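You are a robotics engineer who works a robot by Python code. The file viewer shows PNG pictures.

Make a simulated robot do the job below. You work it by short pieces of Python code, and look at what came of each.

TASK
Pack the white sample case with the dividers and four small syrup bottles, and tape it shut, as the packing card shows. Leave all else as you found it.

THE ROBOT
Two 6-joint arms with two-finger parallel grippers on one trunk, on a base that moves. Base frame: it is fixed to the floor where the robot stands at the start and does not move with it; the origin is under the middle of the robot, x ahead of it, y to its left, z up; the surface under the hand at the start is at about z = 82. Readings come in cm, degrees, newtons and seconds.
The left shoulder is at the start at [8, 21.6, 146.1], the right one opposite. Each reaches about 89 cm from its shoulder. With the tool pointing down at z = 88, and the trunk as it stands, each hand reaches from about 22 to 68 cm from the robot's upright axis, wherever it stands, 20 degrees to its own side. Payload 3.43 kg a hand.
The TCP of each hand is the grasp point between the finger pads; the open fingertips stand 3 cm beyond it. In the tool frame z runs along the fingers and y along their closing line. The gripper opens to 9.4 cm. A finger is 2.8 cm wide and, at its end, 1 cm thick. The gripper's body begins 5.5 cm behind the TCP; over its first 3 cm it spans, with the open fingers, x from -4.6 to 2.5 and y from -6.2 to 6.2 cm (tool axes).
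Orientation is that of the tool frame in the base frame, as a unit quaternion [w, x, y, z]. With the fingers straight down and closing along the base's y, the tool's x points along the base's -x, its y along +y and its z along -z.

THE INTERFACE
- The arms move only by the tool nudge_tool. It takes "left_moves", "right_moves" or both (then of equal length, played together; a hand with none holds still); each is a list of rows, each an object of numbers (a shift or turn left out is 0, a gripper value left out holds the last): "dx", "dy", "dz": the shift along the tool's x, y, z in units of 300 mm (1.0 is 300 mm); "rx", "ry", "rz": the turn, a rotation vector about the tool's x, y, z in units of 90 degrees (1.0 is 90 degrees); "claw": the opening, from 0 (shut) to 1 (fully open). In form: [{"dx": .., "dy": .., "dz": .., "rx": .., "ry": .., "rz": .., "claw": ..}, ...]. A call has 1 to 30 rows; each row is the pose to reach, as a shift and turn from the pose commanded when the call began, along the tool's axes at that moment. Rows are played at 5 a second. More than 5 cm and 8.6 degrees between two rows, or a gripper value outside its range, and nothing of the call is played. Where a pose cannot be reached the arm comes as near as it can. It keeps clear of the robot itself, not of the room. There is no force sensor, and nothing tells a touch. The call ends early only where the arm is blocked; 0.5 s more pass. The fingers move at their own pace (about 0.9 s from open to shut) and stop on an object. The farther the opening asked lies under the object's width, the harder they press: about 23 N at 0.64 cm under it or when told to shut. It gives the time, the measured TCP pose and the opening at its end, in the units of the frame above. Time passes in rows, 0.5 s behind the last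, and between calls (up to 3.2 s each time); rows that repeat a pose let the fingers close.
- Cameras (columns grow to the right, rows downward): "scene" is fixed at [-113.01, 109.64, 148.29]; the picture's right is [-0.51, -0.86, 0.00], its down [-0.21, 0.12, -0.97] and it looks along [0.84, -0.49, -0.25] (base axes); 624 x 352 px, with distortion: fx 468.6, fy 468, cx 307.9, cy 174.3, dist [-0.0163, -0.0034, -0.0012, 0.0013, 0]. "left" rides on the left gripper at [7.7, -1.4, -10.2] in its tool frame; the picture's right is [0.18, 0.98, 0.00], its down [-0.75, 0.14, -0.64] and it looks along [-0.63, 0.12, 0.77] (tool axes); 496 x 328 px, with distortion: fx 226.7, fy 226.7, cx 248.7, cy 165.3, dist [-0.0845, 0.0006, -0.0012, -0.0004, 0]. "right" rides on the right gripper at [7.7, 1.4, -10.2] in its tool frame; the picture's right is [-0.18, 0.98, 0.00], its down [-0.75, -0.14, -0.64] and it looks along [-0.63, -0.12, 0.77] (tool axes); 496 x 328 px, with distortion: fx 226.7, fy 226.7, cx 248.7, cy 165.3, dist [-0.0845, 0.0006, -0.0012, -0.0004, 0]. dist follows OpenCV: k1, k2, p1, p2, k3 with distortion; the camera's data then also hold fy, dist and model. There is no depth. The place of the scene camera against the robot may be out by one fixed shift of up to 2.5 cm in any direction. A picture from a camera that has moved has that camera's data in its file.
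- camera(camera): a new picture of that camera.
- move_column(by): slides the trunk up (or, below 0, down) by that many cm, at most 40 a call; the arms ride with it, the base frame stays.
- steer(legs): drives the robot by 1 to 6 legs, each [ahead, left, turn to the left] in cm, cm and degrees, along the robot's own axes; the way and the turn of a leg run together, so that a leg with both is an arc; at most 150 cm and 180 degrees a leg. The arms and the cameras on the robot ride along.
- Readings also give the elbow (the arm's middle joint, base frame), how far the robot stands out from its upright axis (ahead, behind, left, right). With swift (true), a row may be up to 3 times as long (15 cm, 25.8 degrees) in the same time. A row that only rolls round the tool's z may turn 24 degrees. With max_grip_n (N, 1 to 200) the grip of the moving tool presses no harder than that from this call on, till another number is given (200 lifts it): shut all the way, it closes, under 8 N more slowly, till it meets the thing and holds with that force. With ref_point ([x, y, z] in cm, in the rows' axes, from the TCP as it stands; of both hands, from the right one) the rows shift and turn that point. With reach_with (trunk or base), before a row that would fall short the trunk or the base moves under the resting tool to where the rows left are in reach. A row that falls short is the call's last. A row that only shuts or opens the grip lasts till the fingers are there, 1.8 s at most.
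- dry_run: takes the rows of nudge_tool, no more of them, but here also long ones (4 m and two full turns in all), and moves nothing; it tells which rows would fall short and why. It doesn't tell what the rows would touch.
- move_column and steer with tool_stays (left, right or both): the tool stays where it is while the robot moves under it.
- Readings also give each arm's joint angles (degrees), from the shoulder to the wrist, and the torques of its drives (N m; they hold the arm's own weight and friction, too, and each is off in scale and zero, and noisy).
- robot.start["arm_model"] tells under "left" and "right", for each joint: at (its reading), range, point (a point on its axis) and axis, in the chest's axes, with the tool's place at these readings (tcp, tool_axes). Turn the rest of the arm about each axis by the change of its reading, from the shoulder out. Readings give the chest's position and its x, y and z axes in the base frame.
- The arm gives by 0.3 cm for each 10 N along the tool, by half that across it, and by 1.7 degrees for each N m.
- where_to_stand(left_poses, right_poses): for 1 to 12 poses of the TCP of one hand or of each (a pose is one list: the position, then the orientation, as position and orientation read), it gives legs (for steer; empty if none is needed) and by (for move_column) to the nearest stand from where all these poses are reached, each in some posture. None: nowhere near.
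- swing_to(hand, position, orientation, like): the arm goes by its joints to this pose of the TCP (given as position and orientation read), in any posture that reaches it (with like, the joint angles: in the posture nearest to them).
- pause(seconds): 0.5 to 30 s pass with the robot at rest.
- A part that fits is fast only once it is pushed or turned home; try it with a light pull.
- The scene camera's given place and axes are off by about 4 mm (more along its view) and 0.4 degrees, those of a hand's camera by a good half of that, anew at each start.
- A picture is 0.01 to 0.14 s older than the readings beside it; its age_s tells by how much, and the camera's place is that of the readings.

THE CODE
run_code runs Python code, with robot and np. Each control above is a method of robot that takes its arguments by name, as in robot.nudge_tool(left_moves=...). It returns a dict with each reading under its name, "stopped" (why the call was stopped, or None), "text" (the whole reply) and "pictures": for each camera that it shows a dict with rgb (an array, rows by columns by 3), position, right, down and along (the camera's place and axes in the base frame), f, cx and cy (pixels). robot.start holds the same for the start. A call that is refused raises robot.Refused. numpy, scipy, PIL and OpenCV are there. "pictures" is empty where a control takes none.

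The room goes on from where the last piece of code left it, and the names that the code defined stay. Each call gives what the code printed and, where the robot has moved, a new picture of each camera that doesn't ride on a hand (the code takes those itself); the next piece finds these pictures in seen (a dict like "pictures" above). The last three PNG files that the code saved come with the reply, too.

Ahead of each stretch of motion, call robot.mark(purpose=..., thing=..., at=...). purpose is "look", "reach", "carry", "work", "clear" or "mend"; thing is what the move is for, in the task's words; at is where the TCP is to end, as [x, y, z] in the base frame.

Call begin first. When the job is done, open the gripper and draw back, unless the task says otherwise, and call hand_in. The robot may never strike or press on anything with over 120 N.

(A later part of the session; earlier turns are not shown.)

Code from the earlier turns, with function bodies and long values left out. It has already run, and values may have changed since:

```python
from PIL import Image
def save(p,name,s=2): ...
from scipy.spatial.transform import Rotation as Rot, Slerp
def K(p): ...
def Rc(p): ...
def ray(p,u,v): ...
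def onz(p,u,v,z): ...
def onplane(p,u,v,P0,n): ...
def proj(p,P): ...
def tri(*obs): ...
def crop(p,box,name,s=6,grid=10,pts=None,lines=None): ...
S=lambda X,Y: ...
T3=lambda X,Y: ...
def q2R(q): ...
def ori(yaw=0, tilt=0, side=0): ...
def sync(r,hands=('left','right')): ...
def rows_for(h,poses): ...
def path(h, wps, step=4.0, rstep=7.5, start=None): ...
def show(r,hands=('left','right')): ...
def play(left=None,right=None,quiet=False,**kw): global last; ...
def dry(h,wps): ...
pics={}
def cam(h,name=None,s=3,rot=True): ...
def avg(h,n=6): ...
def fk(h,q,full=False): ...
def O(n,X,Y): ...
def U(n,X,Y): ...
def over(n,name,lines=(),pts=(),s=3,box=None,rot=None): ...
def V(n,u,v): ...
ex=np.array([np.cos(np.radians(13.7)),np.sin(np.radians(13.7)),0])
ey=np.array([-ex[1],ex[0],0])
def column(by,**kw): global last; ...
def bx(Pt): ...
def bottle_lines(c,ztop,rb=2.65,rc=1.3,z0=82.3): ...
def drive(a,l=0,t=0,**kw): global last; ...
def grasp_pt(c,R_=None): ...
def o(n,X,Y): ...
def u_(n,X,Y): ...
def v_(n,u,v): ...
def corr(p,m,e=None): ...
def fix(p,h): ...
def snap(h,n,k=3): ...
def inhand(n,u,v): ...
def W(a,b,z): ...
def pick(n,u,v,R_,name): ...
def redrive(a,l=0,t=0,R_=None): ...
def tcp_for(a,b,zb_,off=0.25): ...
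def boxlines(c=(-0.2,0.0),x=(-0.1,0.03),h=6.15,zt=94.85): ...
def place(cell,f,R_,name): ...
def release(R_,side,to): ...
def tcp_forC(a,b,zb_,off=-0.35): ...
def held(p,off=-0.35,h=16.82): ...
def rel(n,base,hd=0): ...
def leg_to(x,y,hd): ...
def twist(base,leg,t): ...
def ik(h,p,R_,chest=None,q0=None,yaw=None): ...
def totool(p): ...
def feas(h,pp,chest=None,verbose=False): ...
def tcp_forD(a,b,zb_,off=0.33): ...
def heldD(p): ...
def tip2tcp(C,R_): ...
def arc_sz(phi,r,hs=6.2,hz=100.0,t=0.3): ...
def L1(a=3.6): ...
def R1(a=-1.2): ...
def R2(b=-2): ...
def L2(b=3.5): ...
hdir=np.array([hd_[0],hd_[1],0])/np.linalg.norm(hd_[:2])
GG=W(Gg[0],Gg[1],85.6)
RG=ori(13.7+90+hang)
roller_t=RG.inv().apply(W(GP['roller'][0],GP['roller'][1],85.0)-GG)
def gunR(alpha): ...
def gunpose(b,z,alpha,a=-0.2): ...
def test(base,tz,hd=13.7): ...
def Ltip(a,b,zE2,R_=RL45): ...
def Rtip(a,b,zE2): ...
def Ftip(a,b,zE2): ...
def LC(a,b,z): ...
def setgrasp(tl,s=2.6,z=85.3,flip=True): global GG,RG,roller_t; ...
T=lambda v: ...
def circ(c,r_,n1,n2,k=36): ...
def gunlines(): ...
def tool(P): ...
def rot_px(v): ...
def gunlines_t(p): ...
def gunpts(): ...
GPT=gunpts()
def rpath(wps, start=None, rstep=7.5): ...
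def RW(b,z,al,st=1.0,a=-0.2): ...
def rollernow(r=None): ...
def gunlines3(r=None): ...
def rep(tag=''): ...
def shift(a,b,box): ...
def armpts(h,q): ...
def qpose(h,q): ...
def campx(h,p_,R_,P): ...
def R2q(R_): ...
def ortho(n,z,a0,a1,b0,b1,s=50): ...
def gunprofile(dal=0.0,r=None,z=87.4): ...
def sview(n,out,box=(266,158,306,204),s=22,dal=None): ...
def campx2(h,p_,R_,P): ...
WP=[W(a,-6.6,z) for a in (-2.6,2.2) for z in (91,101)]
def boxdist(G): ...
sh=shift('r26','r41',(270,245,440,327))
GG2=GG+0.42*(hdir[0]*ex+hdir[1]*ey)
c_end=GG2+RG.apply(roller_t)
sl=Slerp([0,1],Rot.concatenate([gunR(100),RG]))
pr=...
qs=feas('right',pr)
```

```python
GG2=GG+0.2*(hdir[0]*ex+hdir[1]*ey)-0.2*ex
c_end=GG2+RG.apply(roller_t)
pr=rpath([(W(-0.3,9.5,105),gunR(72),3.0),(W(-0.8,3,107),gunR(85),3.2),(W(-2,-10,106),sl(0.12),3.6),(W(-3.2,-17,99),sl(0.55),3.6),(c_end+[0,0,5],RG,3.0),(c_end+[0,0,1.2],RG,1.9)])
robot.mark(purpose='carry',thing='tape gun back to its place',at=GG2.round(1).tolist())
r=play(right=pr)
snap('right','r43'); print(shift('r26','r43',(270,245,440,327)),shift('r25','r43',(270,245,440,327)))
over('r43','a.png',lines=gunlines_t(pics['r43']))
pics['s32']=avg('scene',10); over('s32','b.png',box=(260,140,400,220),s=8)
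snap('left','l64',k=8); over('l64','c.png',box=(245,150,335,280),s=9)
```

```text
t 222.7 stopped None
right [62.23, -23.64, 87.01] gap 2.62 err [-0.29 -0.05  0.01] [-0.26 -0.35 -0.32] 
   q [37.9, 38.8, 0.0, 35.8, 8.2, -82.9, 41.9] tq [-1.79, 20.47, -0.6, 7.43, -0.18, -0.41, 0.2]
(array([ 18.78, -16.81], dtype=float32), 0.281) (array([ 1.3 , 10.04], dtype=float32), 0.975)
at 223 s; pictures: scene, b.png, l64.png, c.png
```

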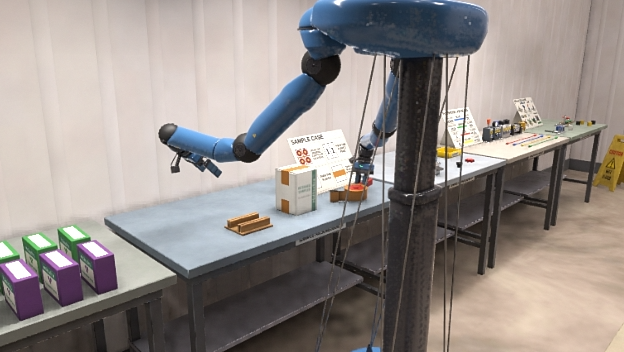

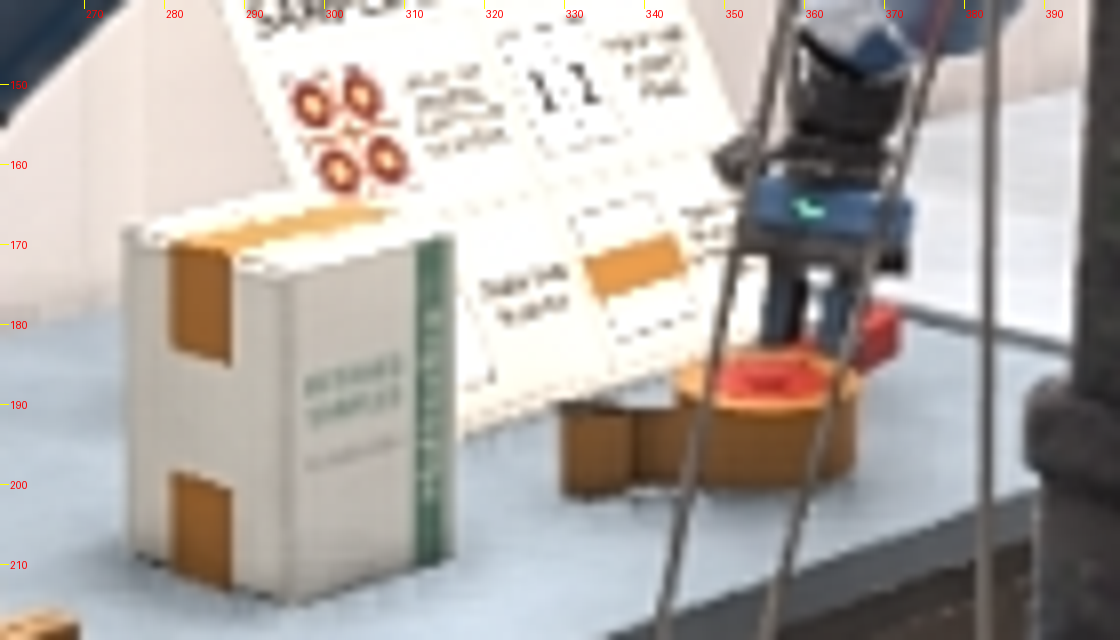

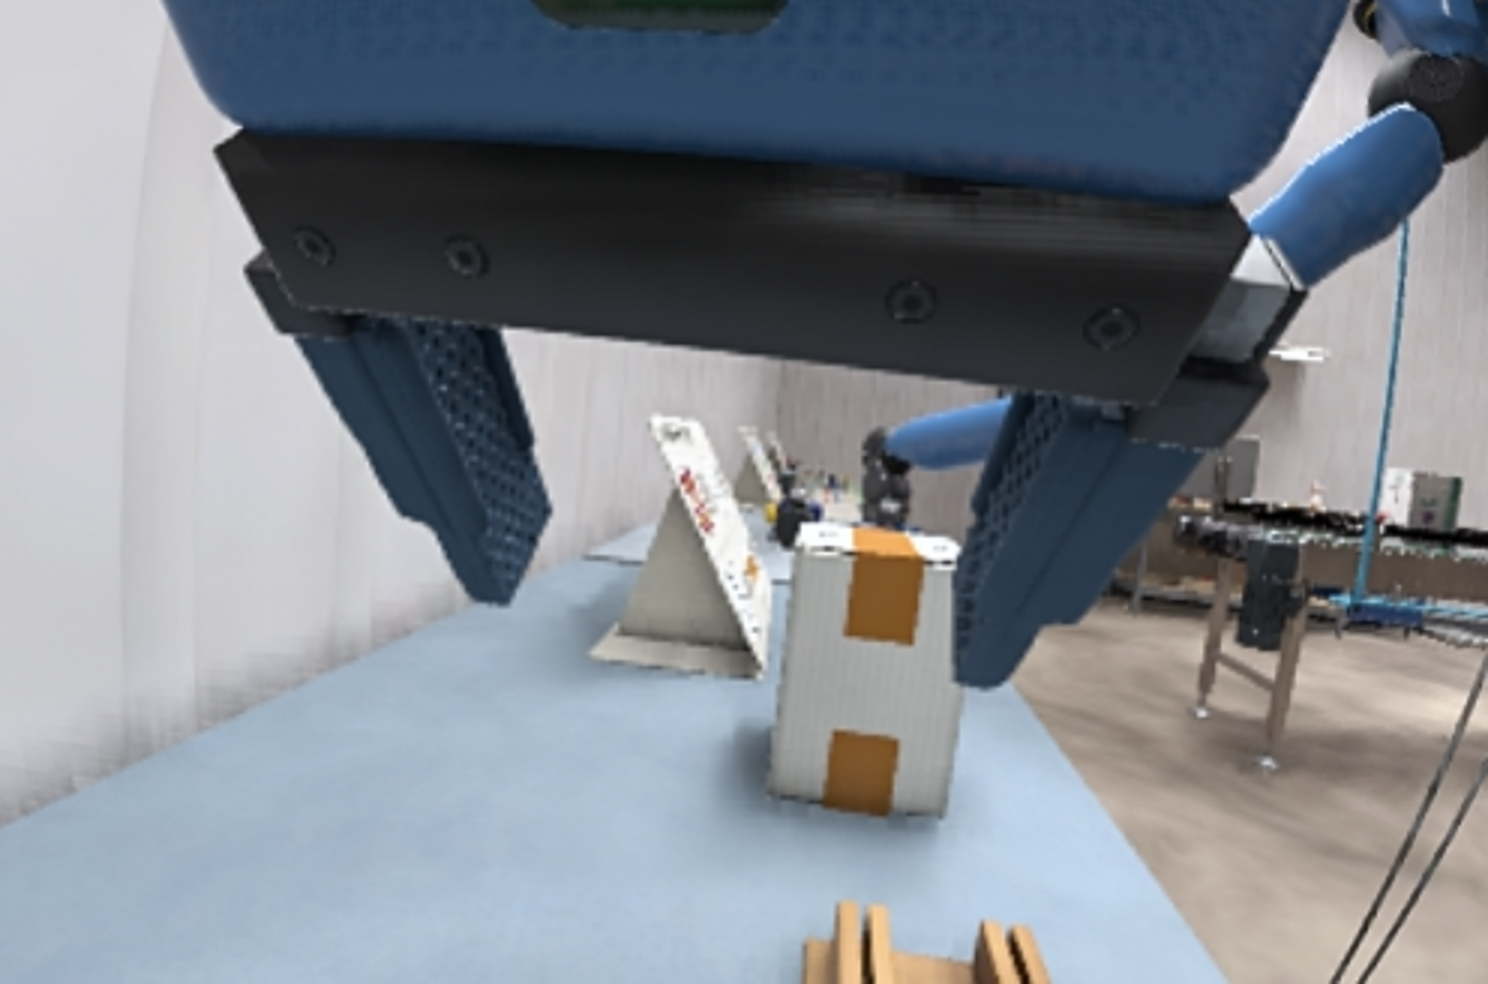

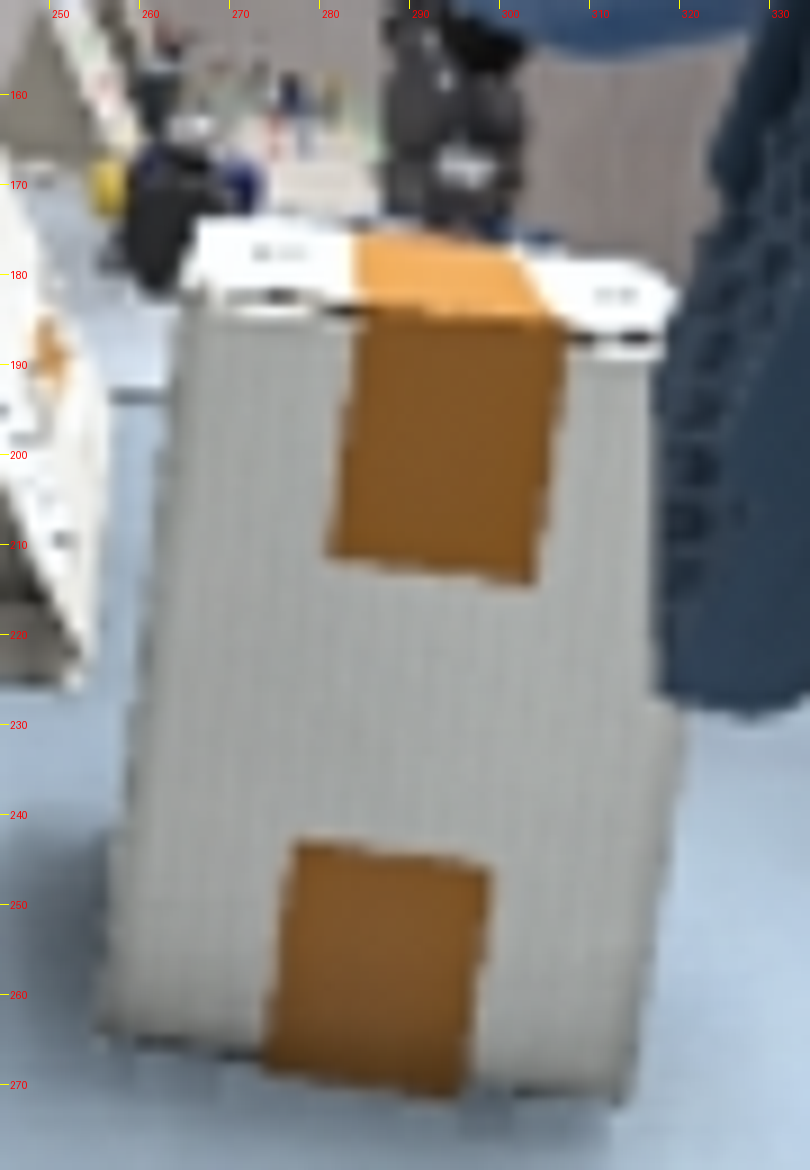

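```python
robot.mark(purpose='carry',thing='tape gun back to its place',at=GG2.round(1).tolist())
r=play(right=path('right',[(GG2+[0,0,0.05],RG,None,0.4)]))
robot.mark(purpose='clear',thing='tape gun',at=(GG2+[0,0,7]).round(1).tolist())
r=play(right=[(GG2+[0,0,0.05],RG,0.56)]+path('right',[(GG2+[0,0,1.5],RG,None,1.5),(GG2+[0,0,7],RG,None,2.8)]))
snap('right','r44'); over('r44','a.png',lines=gunlines())
```

```text
t 223.7 stopped None
right [62.26, -23.53, 85.97] gap 2.66 err [-0.26  0.06  0.12] [0.51 0.34 0.13] 
   q [38.0, 42.4, 0.0, 26.8, 8.7, -78.6, 40.6] tq [-1.77, 19.74, -0.85, 6.72, -0.31, -0.09, 0.19]
t 225.5 stopped None
right [62.19, -23.56, 92.61] gap 5.26 err [-0.33  0.03 -0.19] [-0.27  0.18  0.25] 
   q [37.9, 34.8, 0.0, 53.6, 8.0, -97.2, 43.5] tq [-1.14, 19.48, -0.86, 6.87, -0.15, 0.02, 0.12]
at 226 s; pictures: scene, r44.png, a.png
```

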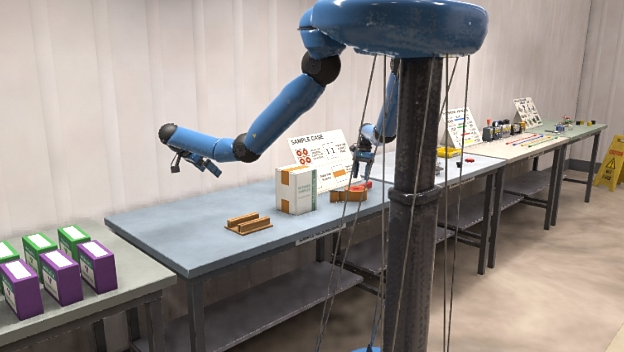

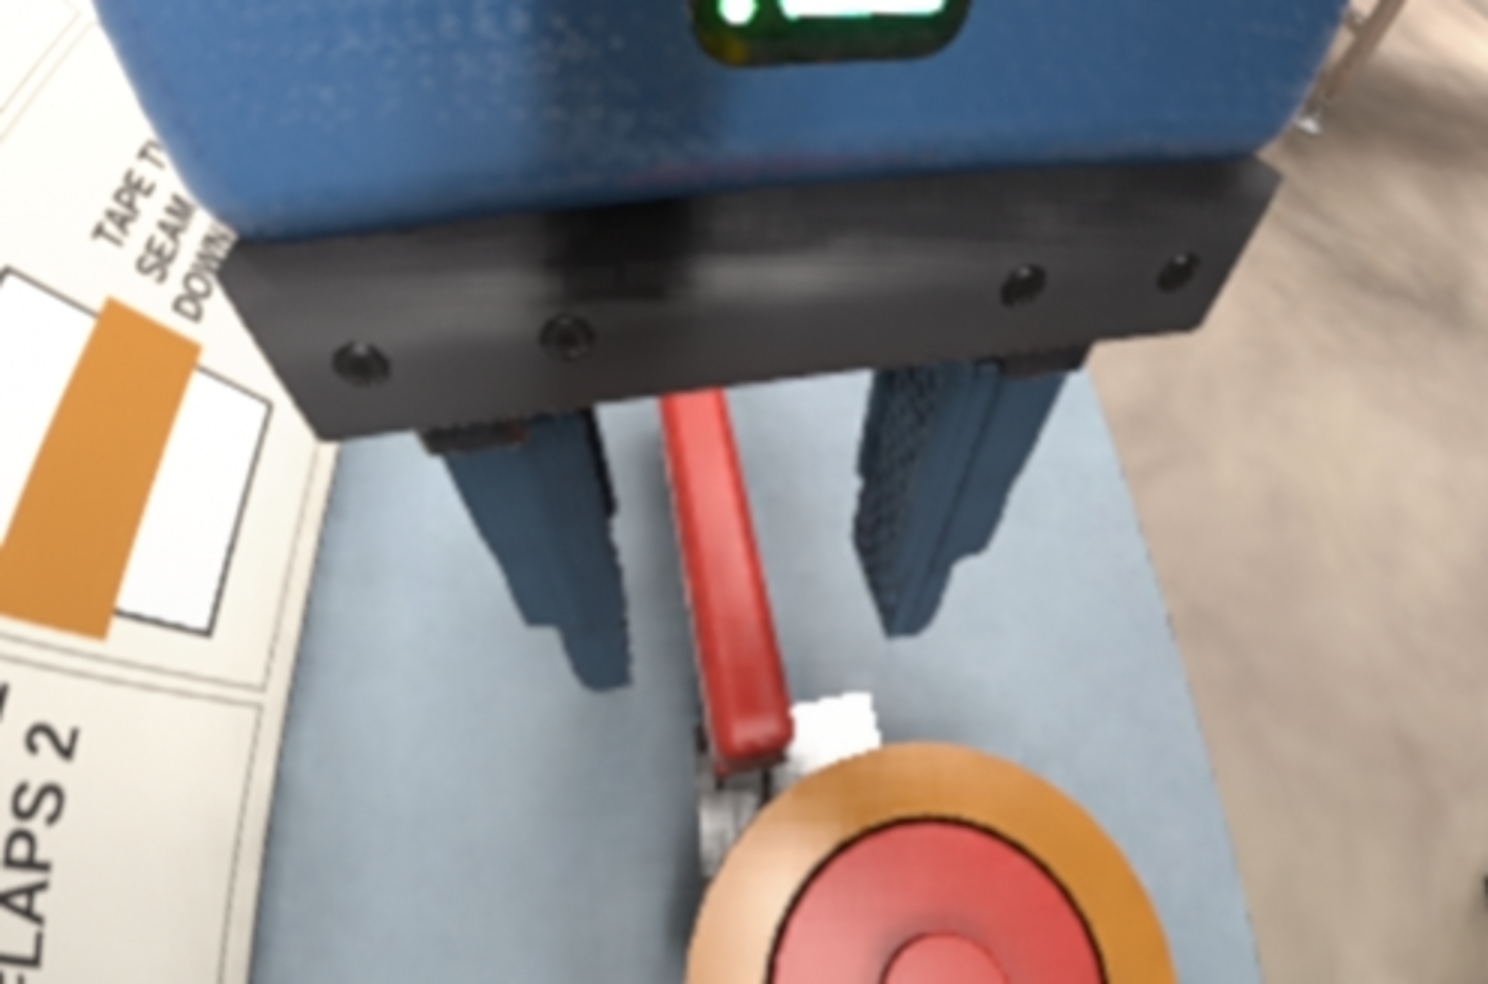

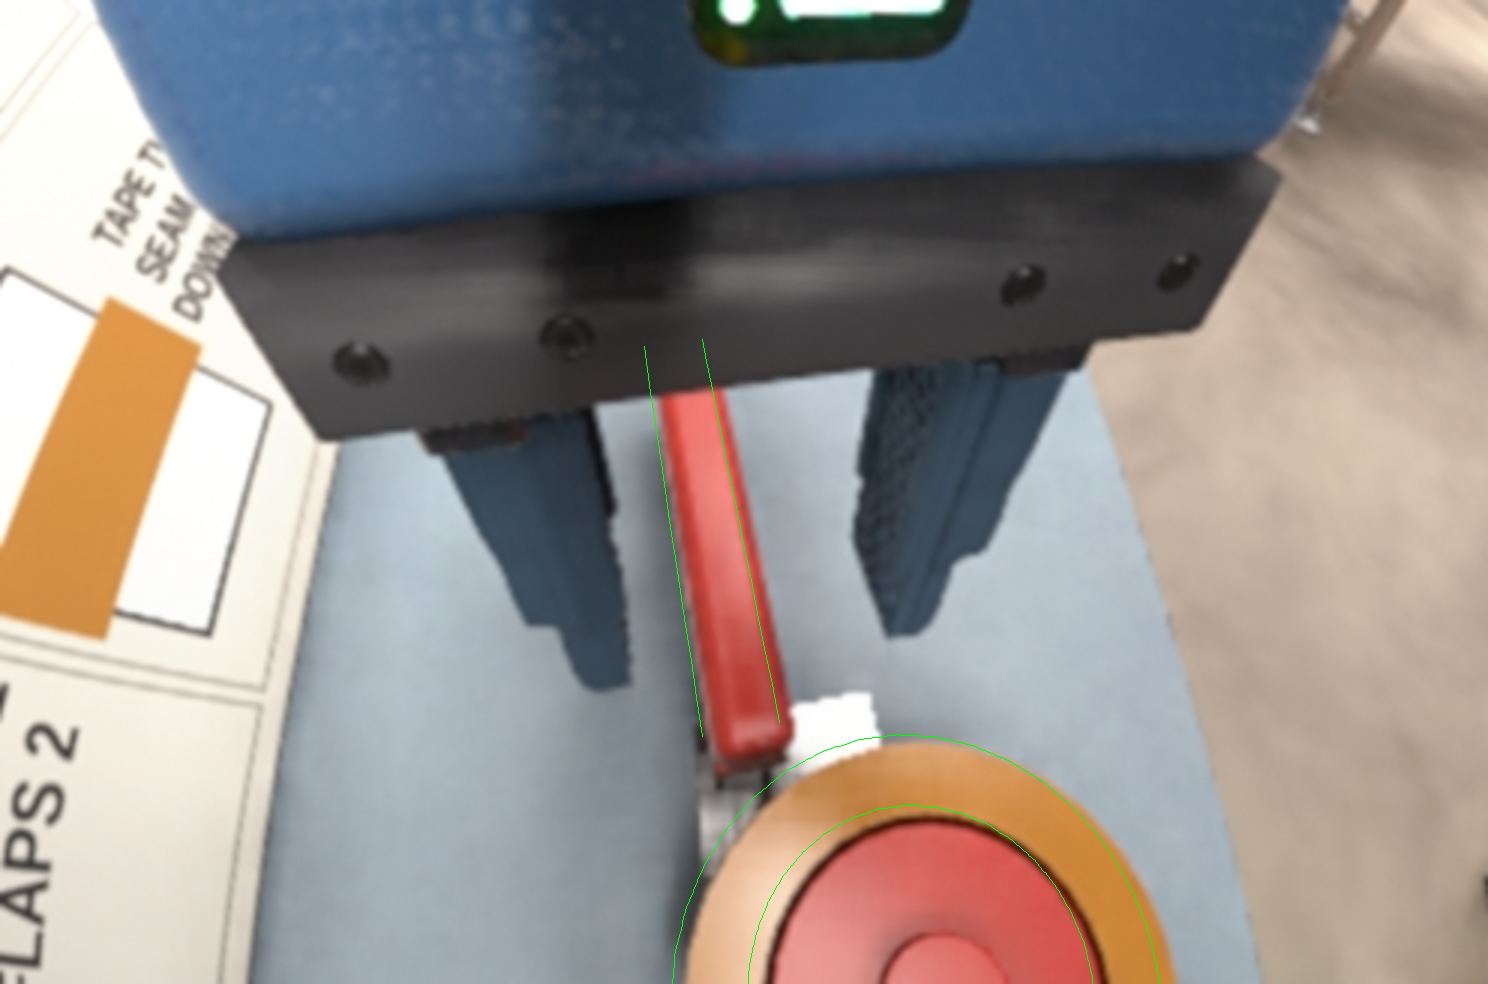

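```python
Rf=ori(13.7+20,42); pf=W(-17,-27,103)
print(campx2('right',pf,Rf,WP)[0].round())
pp=path('right',[(GG2+[0,0,11]-3*ex,Slerp([0,1],Rot.concatenate([RG,Rf]))(0.2),0.75),(pf,Rf,1.0)],rstep=8.2)
feas('right',pp)
d=robot.dry_run(right_moves=rows_for('right',pp))['text']; print(d)
print([round(bx(p_+3*R_.apply([0,0,1.]))[2],1) for p_,R_,c in pp],[round(bx(p_+R_.apply([7.7,1.4,-10.2]))[2],1) for p_,R_,c in pp])
if d.startswith('every'):
    robot.mark(purpose='clear',thing='hands clear of the case',at=pf.round(1).tolist())
    r=play(right=pp)
    snap('right','r45',k=8); snap('left','l65',k=6)
    pics['s33']=avg('scene',10); over('s33','b.png',box=(210,130,400,240),s=7)
```

```text
[[145. 242.]
 [130. 177.]
 [162. 228.]
 [151. 170.]]
right 14 rows; max err 0.0 at 0 max dq [1.89 4.17 0.   9.36 4.07 2.43 8.5 ] 
  min [  38.48   -9.14    0.     62.96    7.97 -102.7   -60.74] 
  max [ 51.84  31.03   0.   123.36  39.78 -95.4   37.07]
every row is in reach
[np.float64(91.2), np.float64(92.5), np.float64(93.8), np.float64(94.4), np.float64(95.0), np.float64(95.6), np.float64(96.2), np.float64(96.9), np.float64(97.5), np.float64(98.1), np.float64(98.8), np.float64(99.4), np.float64(100.1), np.float64(100.8)] [np.float64(105.5), np.float64(106.5), np.float64(107.5), np.float64(107.5), np.float64(107.4), np.float64(107.3), np.float64(107.1), np.float64(106.9), np.float64(106.6), np.float64(106.3), np.float64(106.1), np.float64(105.8), np.float64(105.6), np.float64(105.4)]
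t 228.9 stopped None
right [46.97, -14.47, 103.12] gap 9.4 err [-0.13  0.13  0.12] [-0.07  0.22  0.05] 
   q [51.8, -9.4, 0.0, 124.0, 39.7, -96.9, -60.5] tq [-1.33, 6.62, -0.69, 7.06, 0.33, 0.43, 0.2]
at 229 s; pictures: scene, r45.png, l65.png, b.png
```

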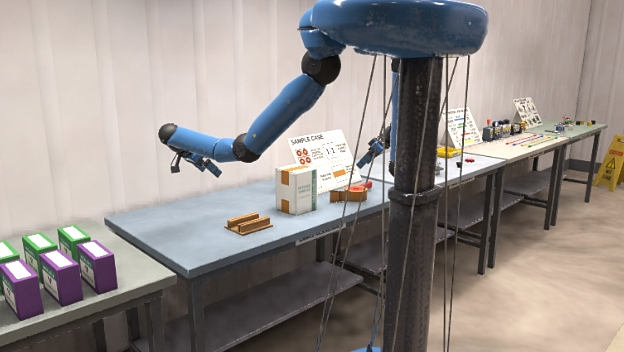

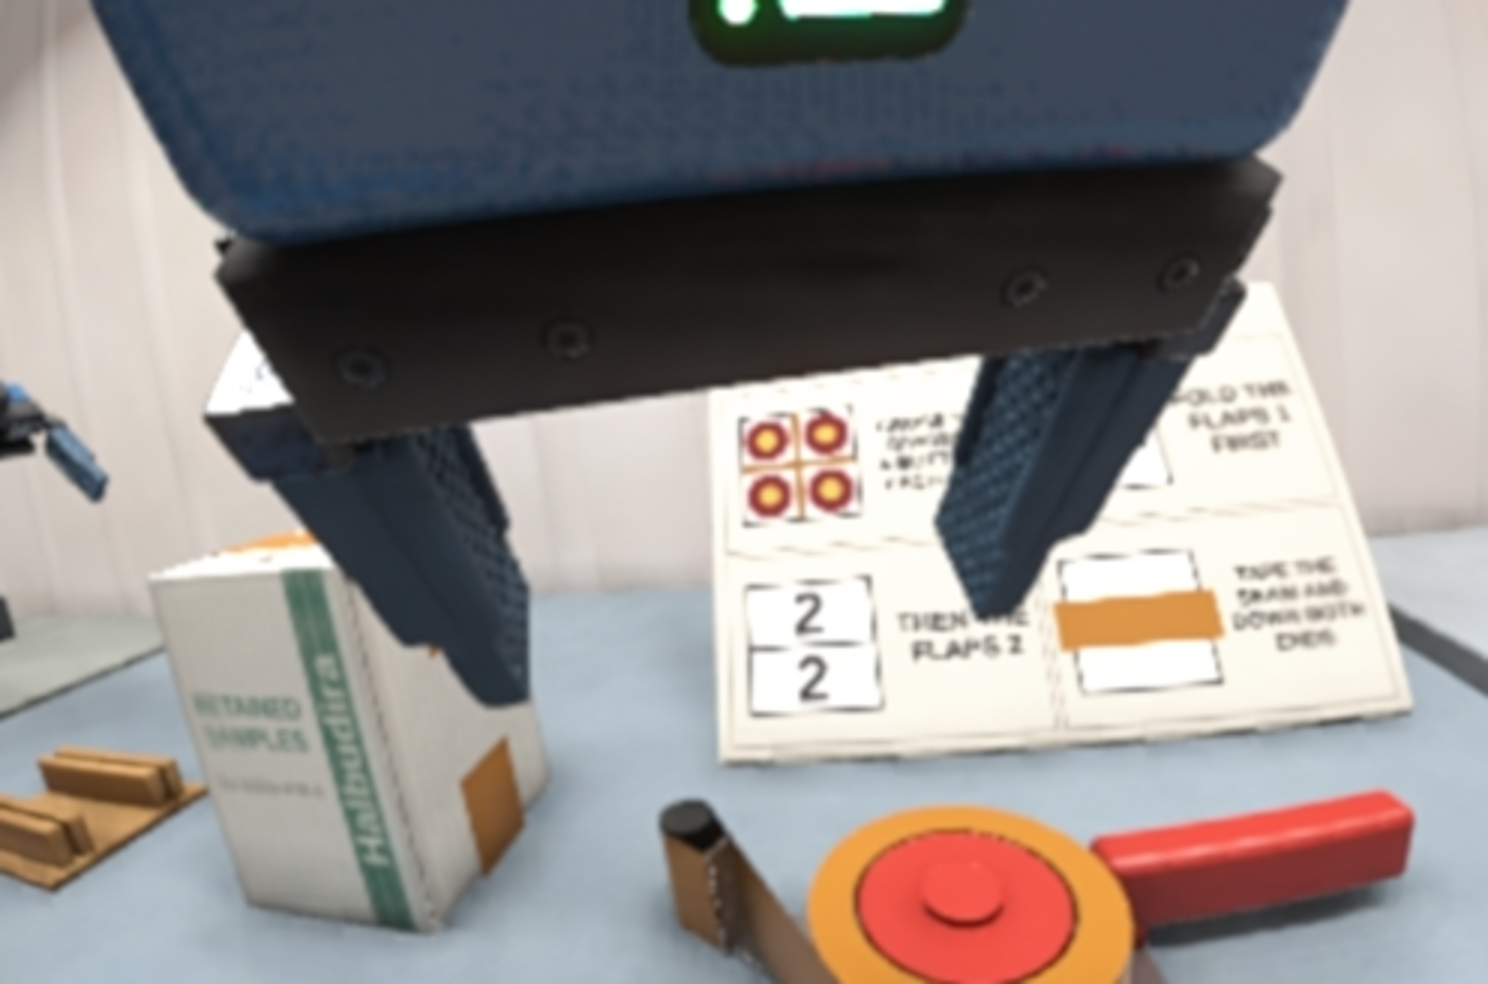

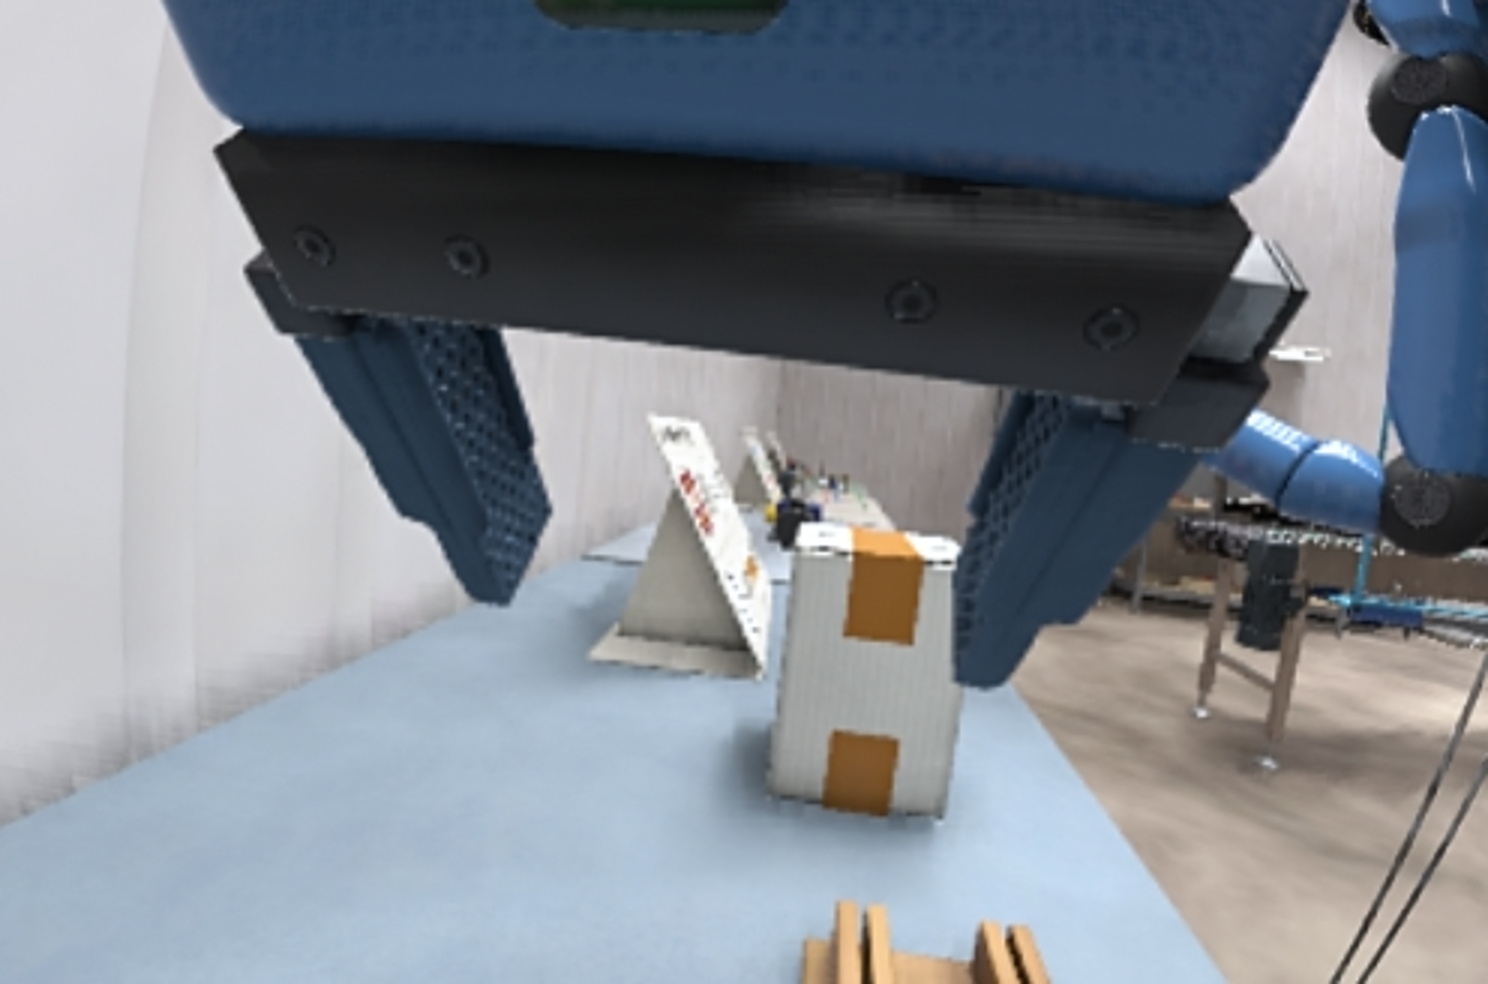

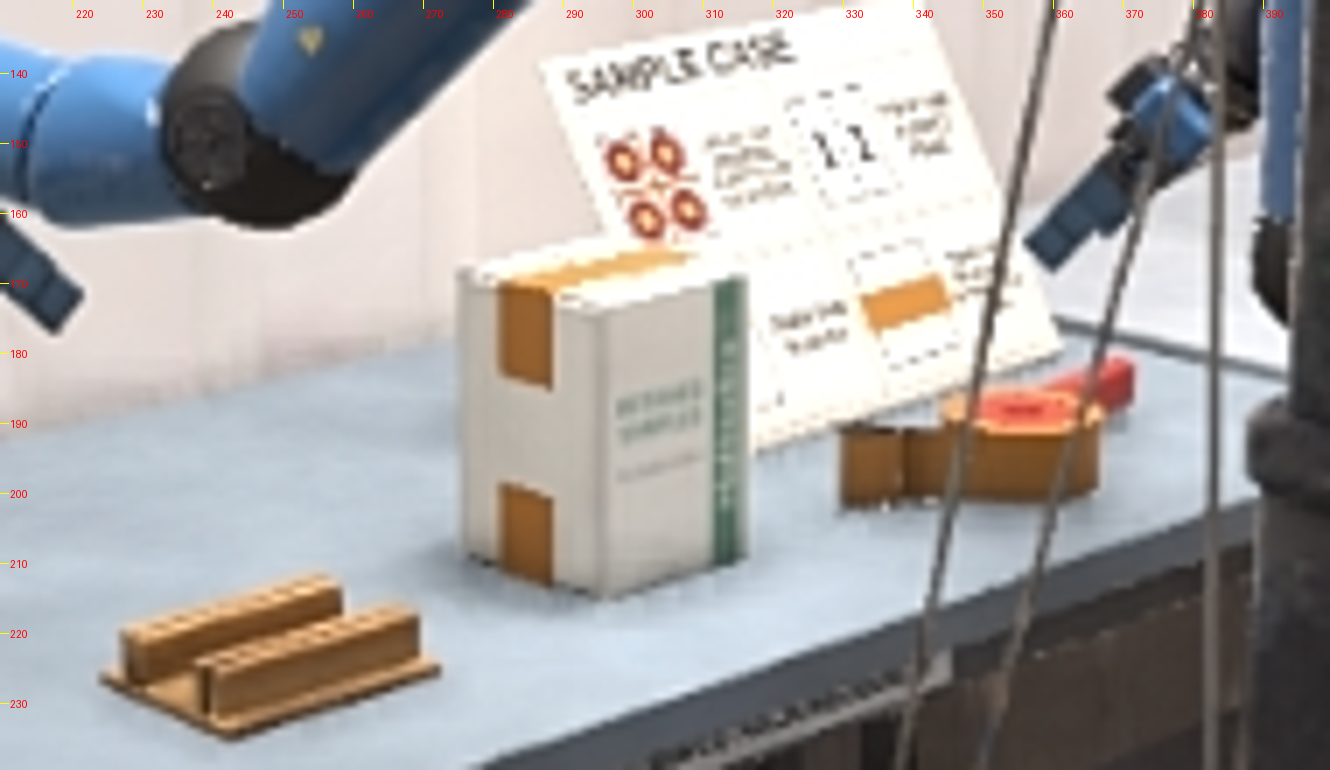

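```python
a=Image.fromarray(np.asarray(robot.start['pictures']['scene']['rgb']).astype(np.uint8)); b=Image.fromarray(np.asarray(pics['s33']['rgb']).astype(np.uint8))
im=Image.new('RGB',(1248,1408)); im.paste(a.resize((1248,704),Image.BICUBIC),(0,0)); im.paste(b.resize((1248,704),Image.BICUBIC),(0,704)); im.save('a.png')
print(bx(onplane(*O('r45',433,657),W(0,-6.7,90),ey)).round(1))
```

```text
[-2.3 -6.7 94.5]
at 229 s; pictures: a.png
```

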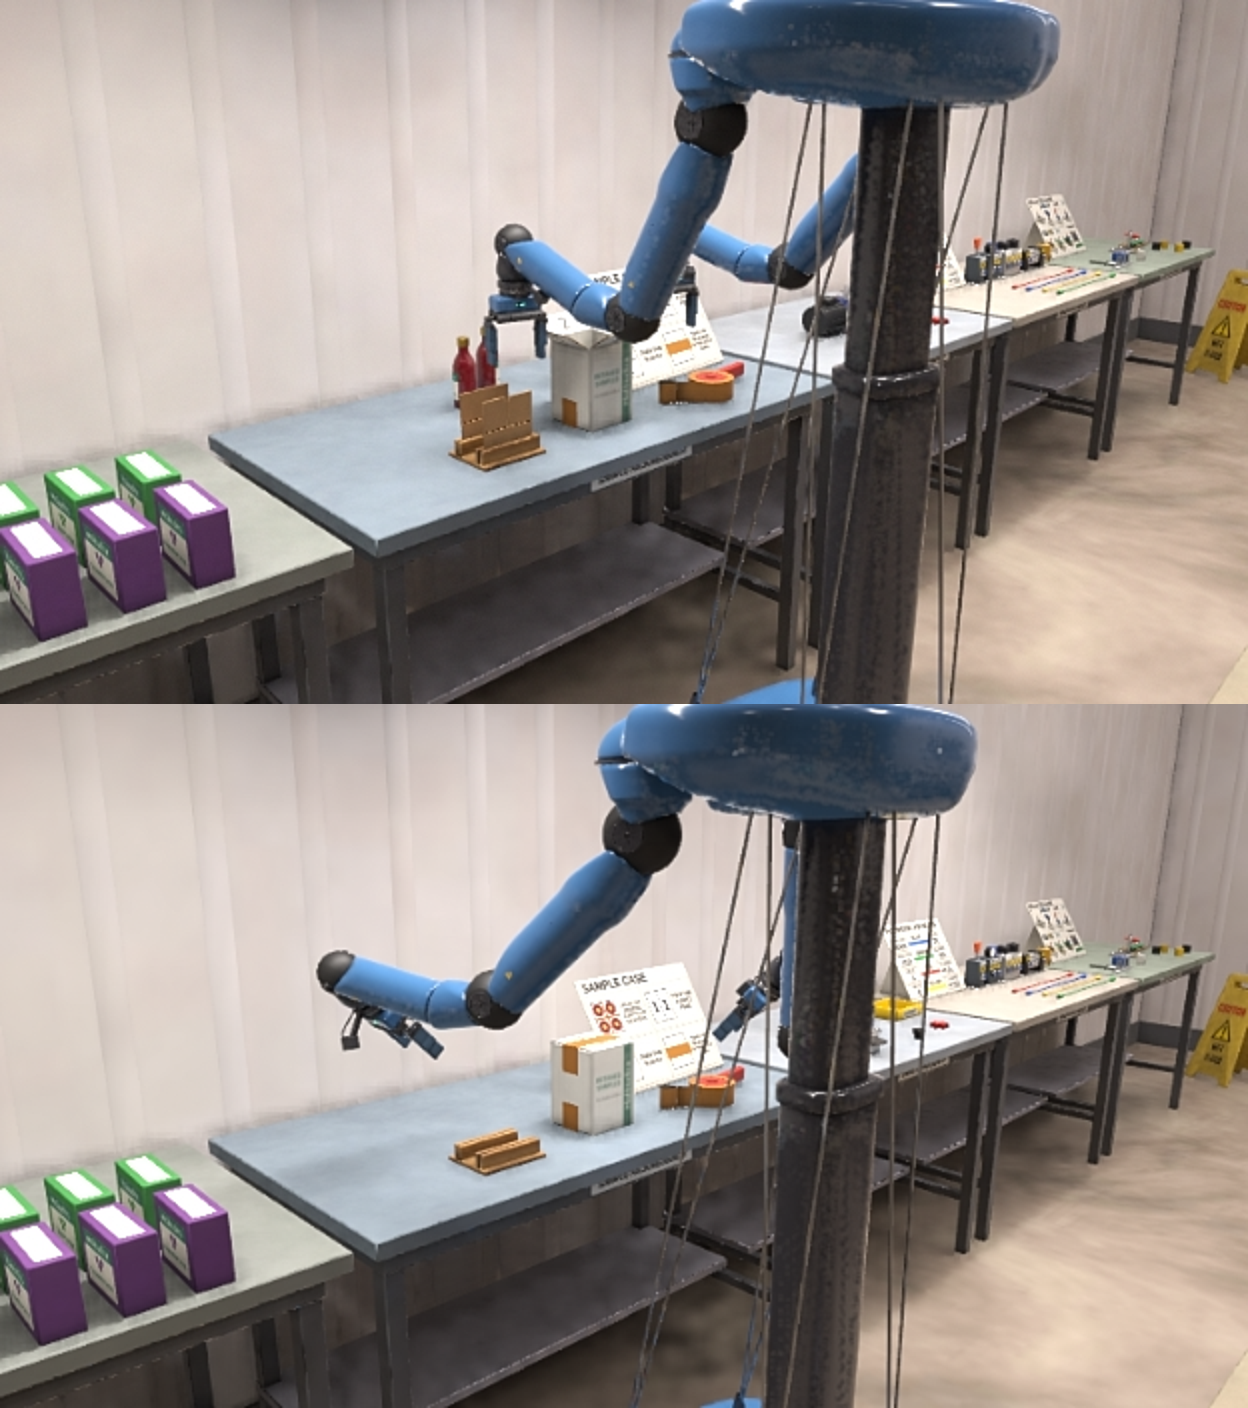

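Request:
hand_in()

```text
Handed in.
```

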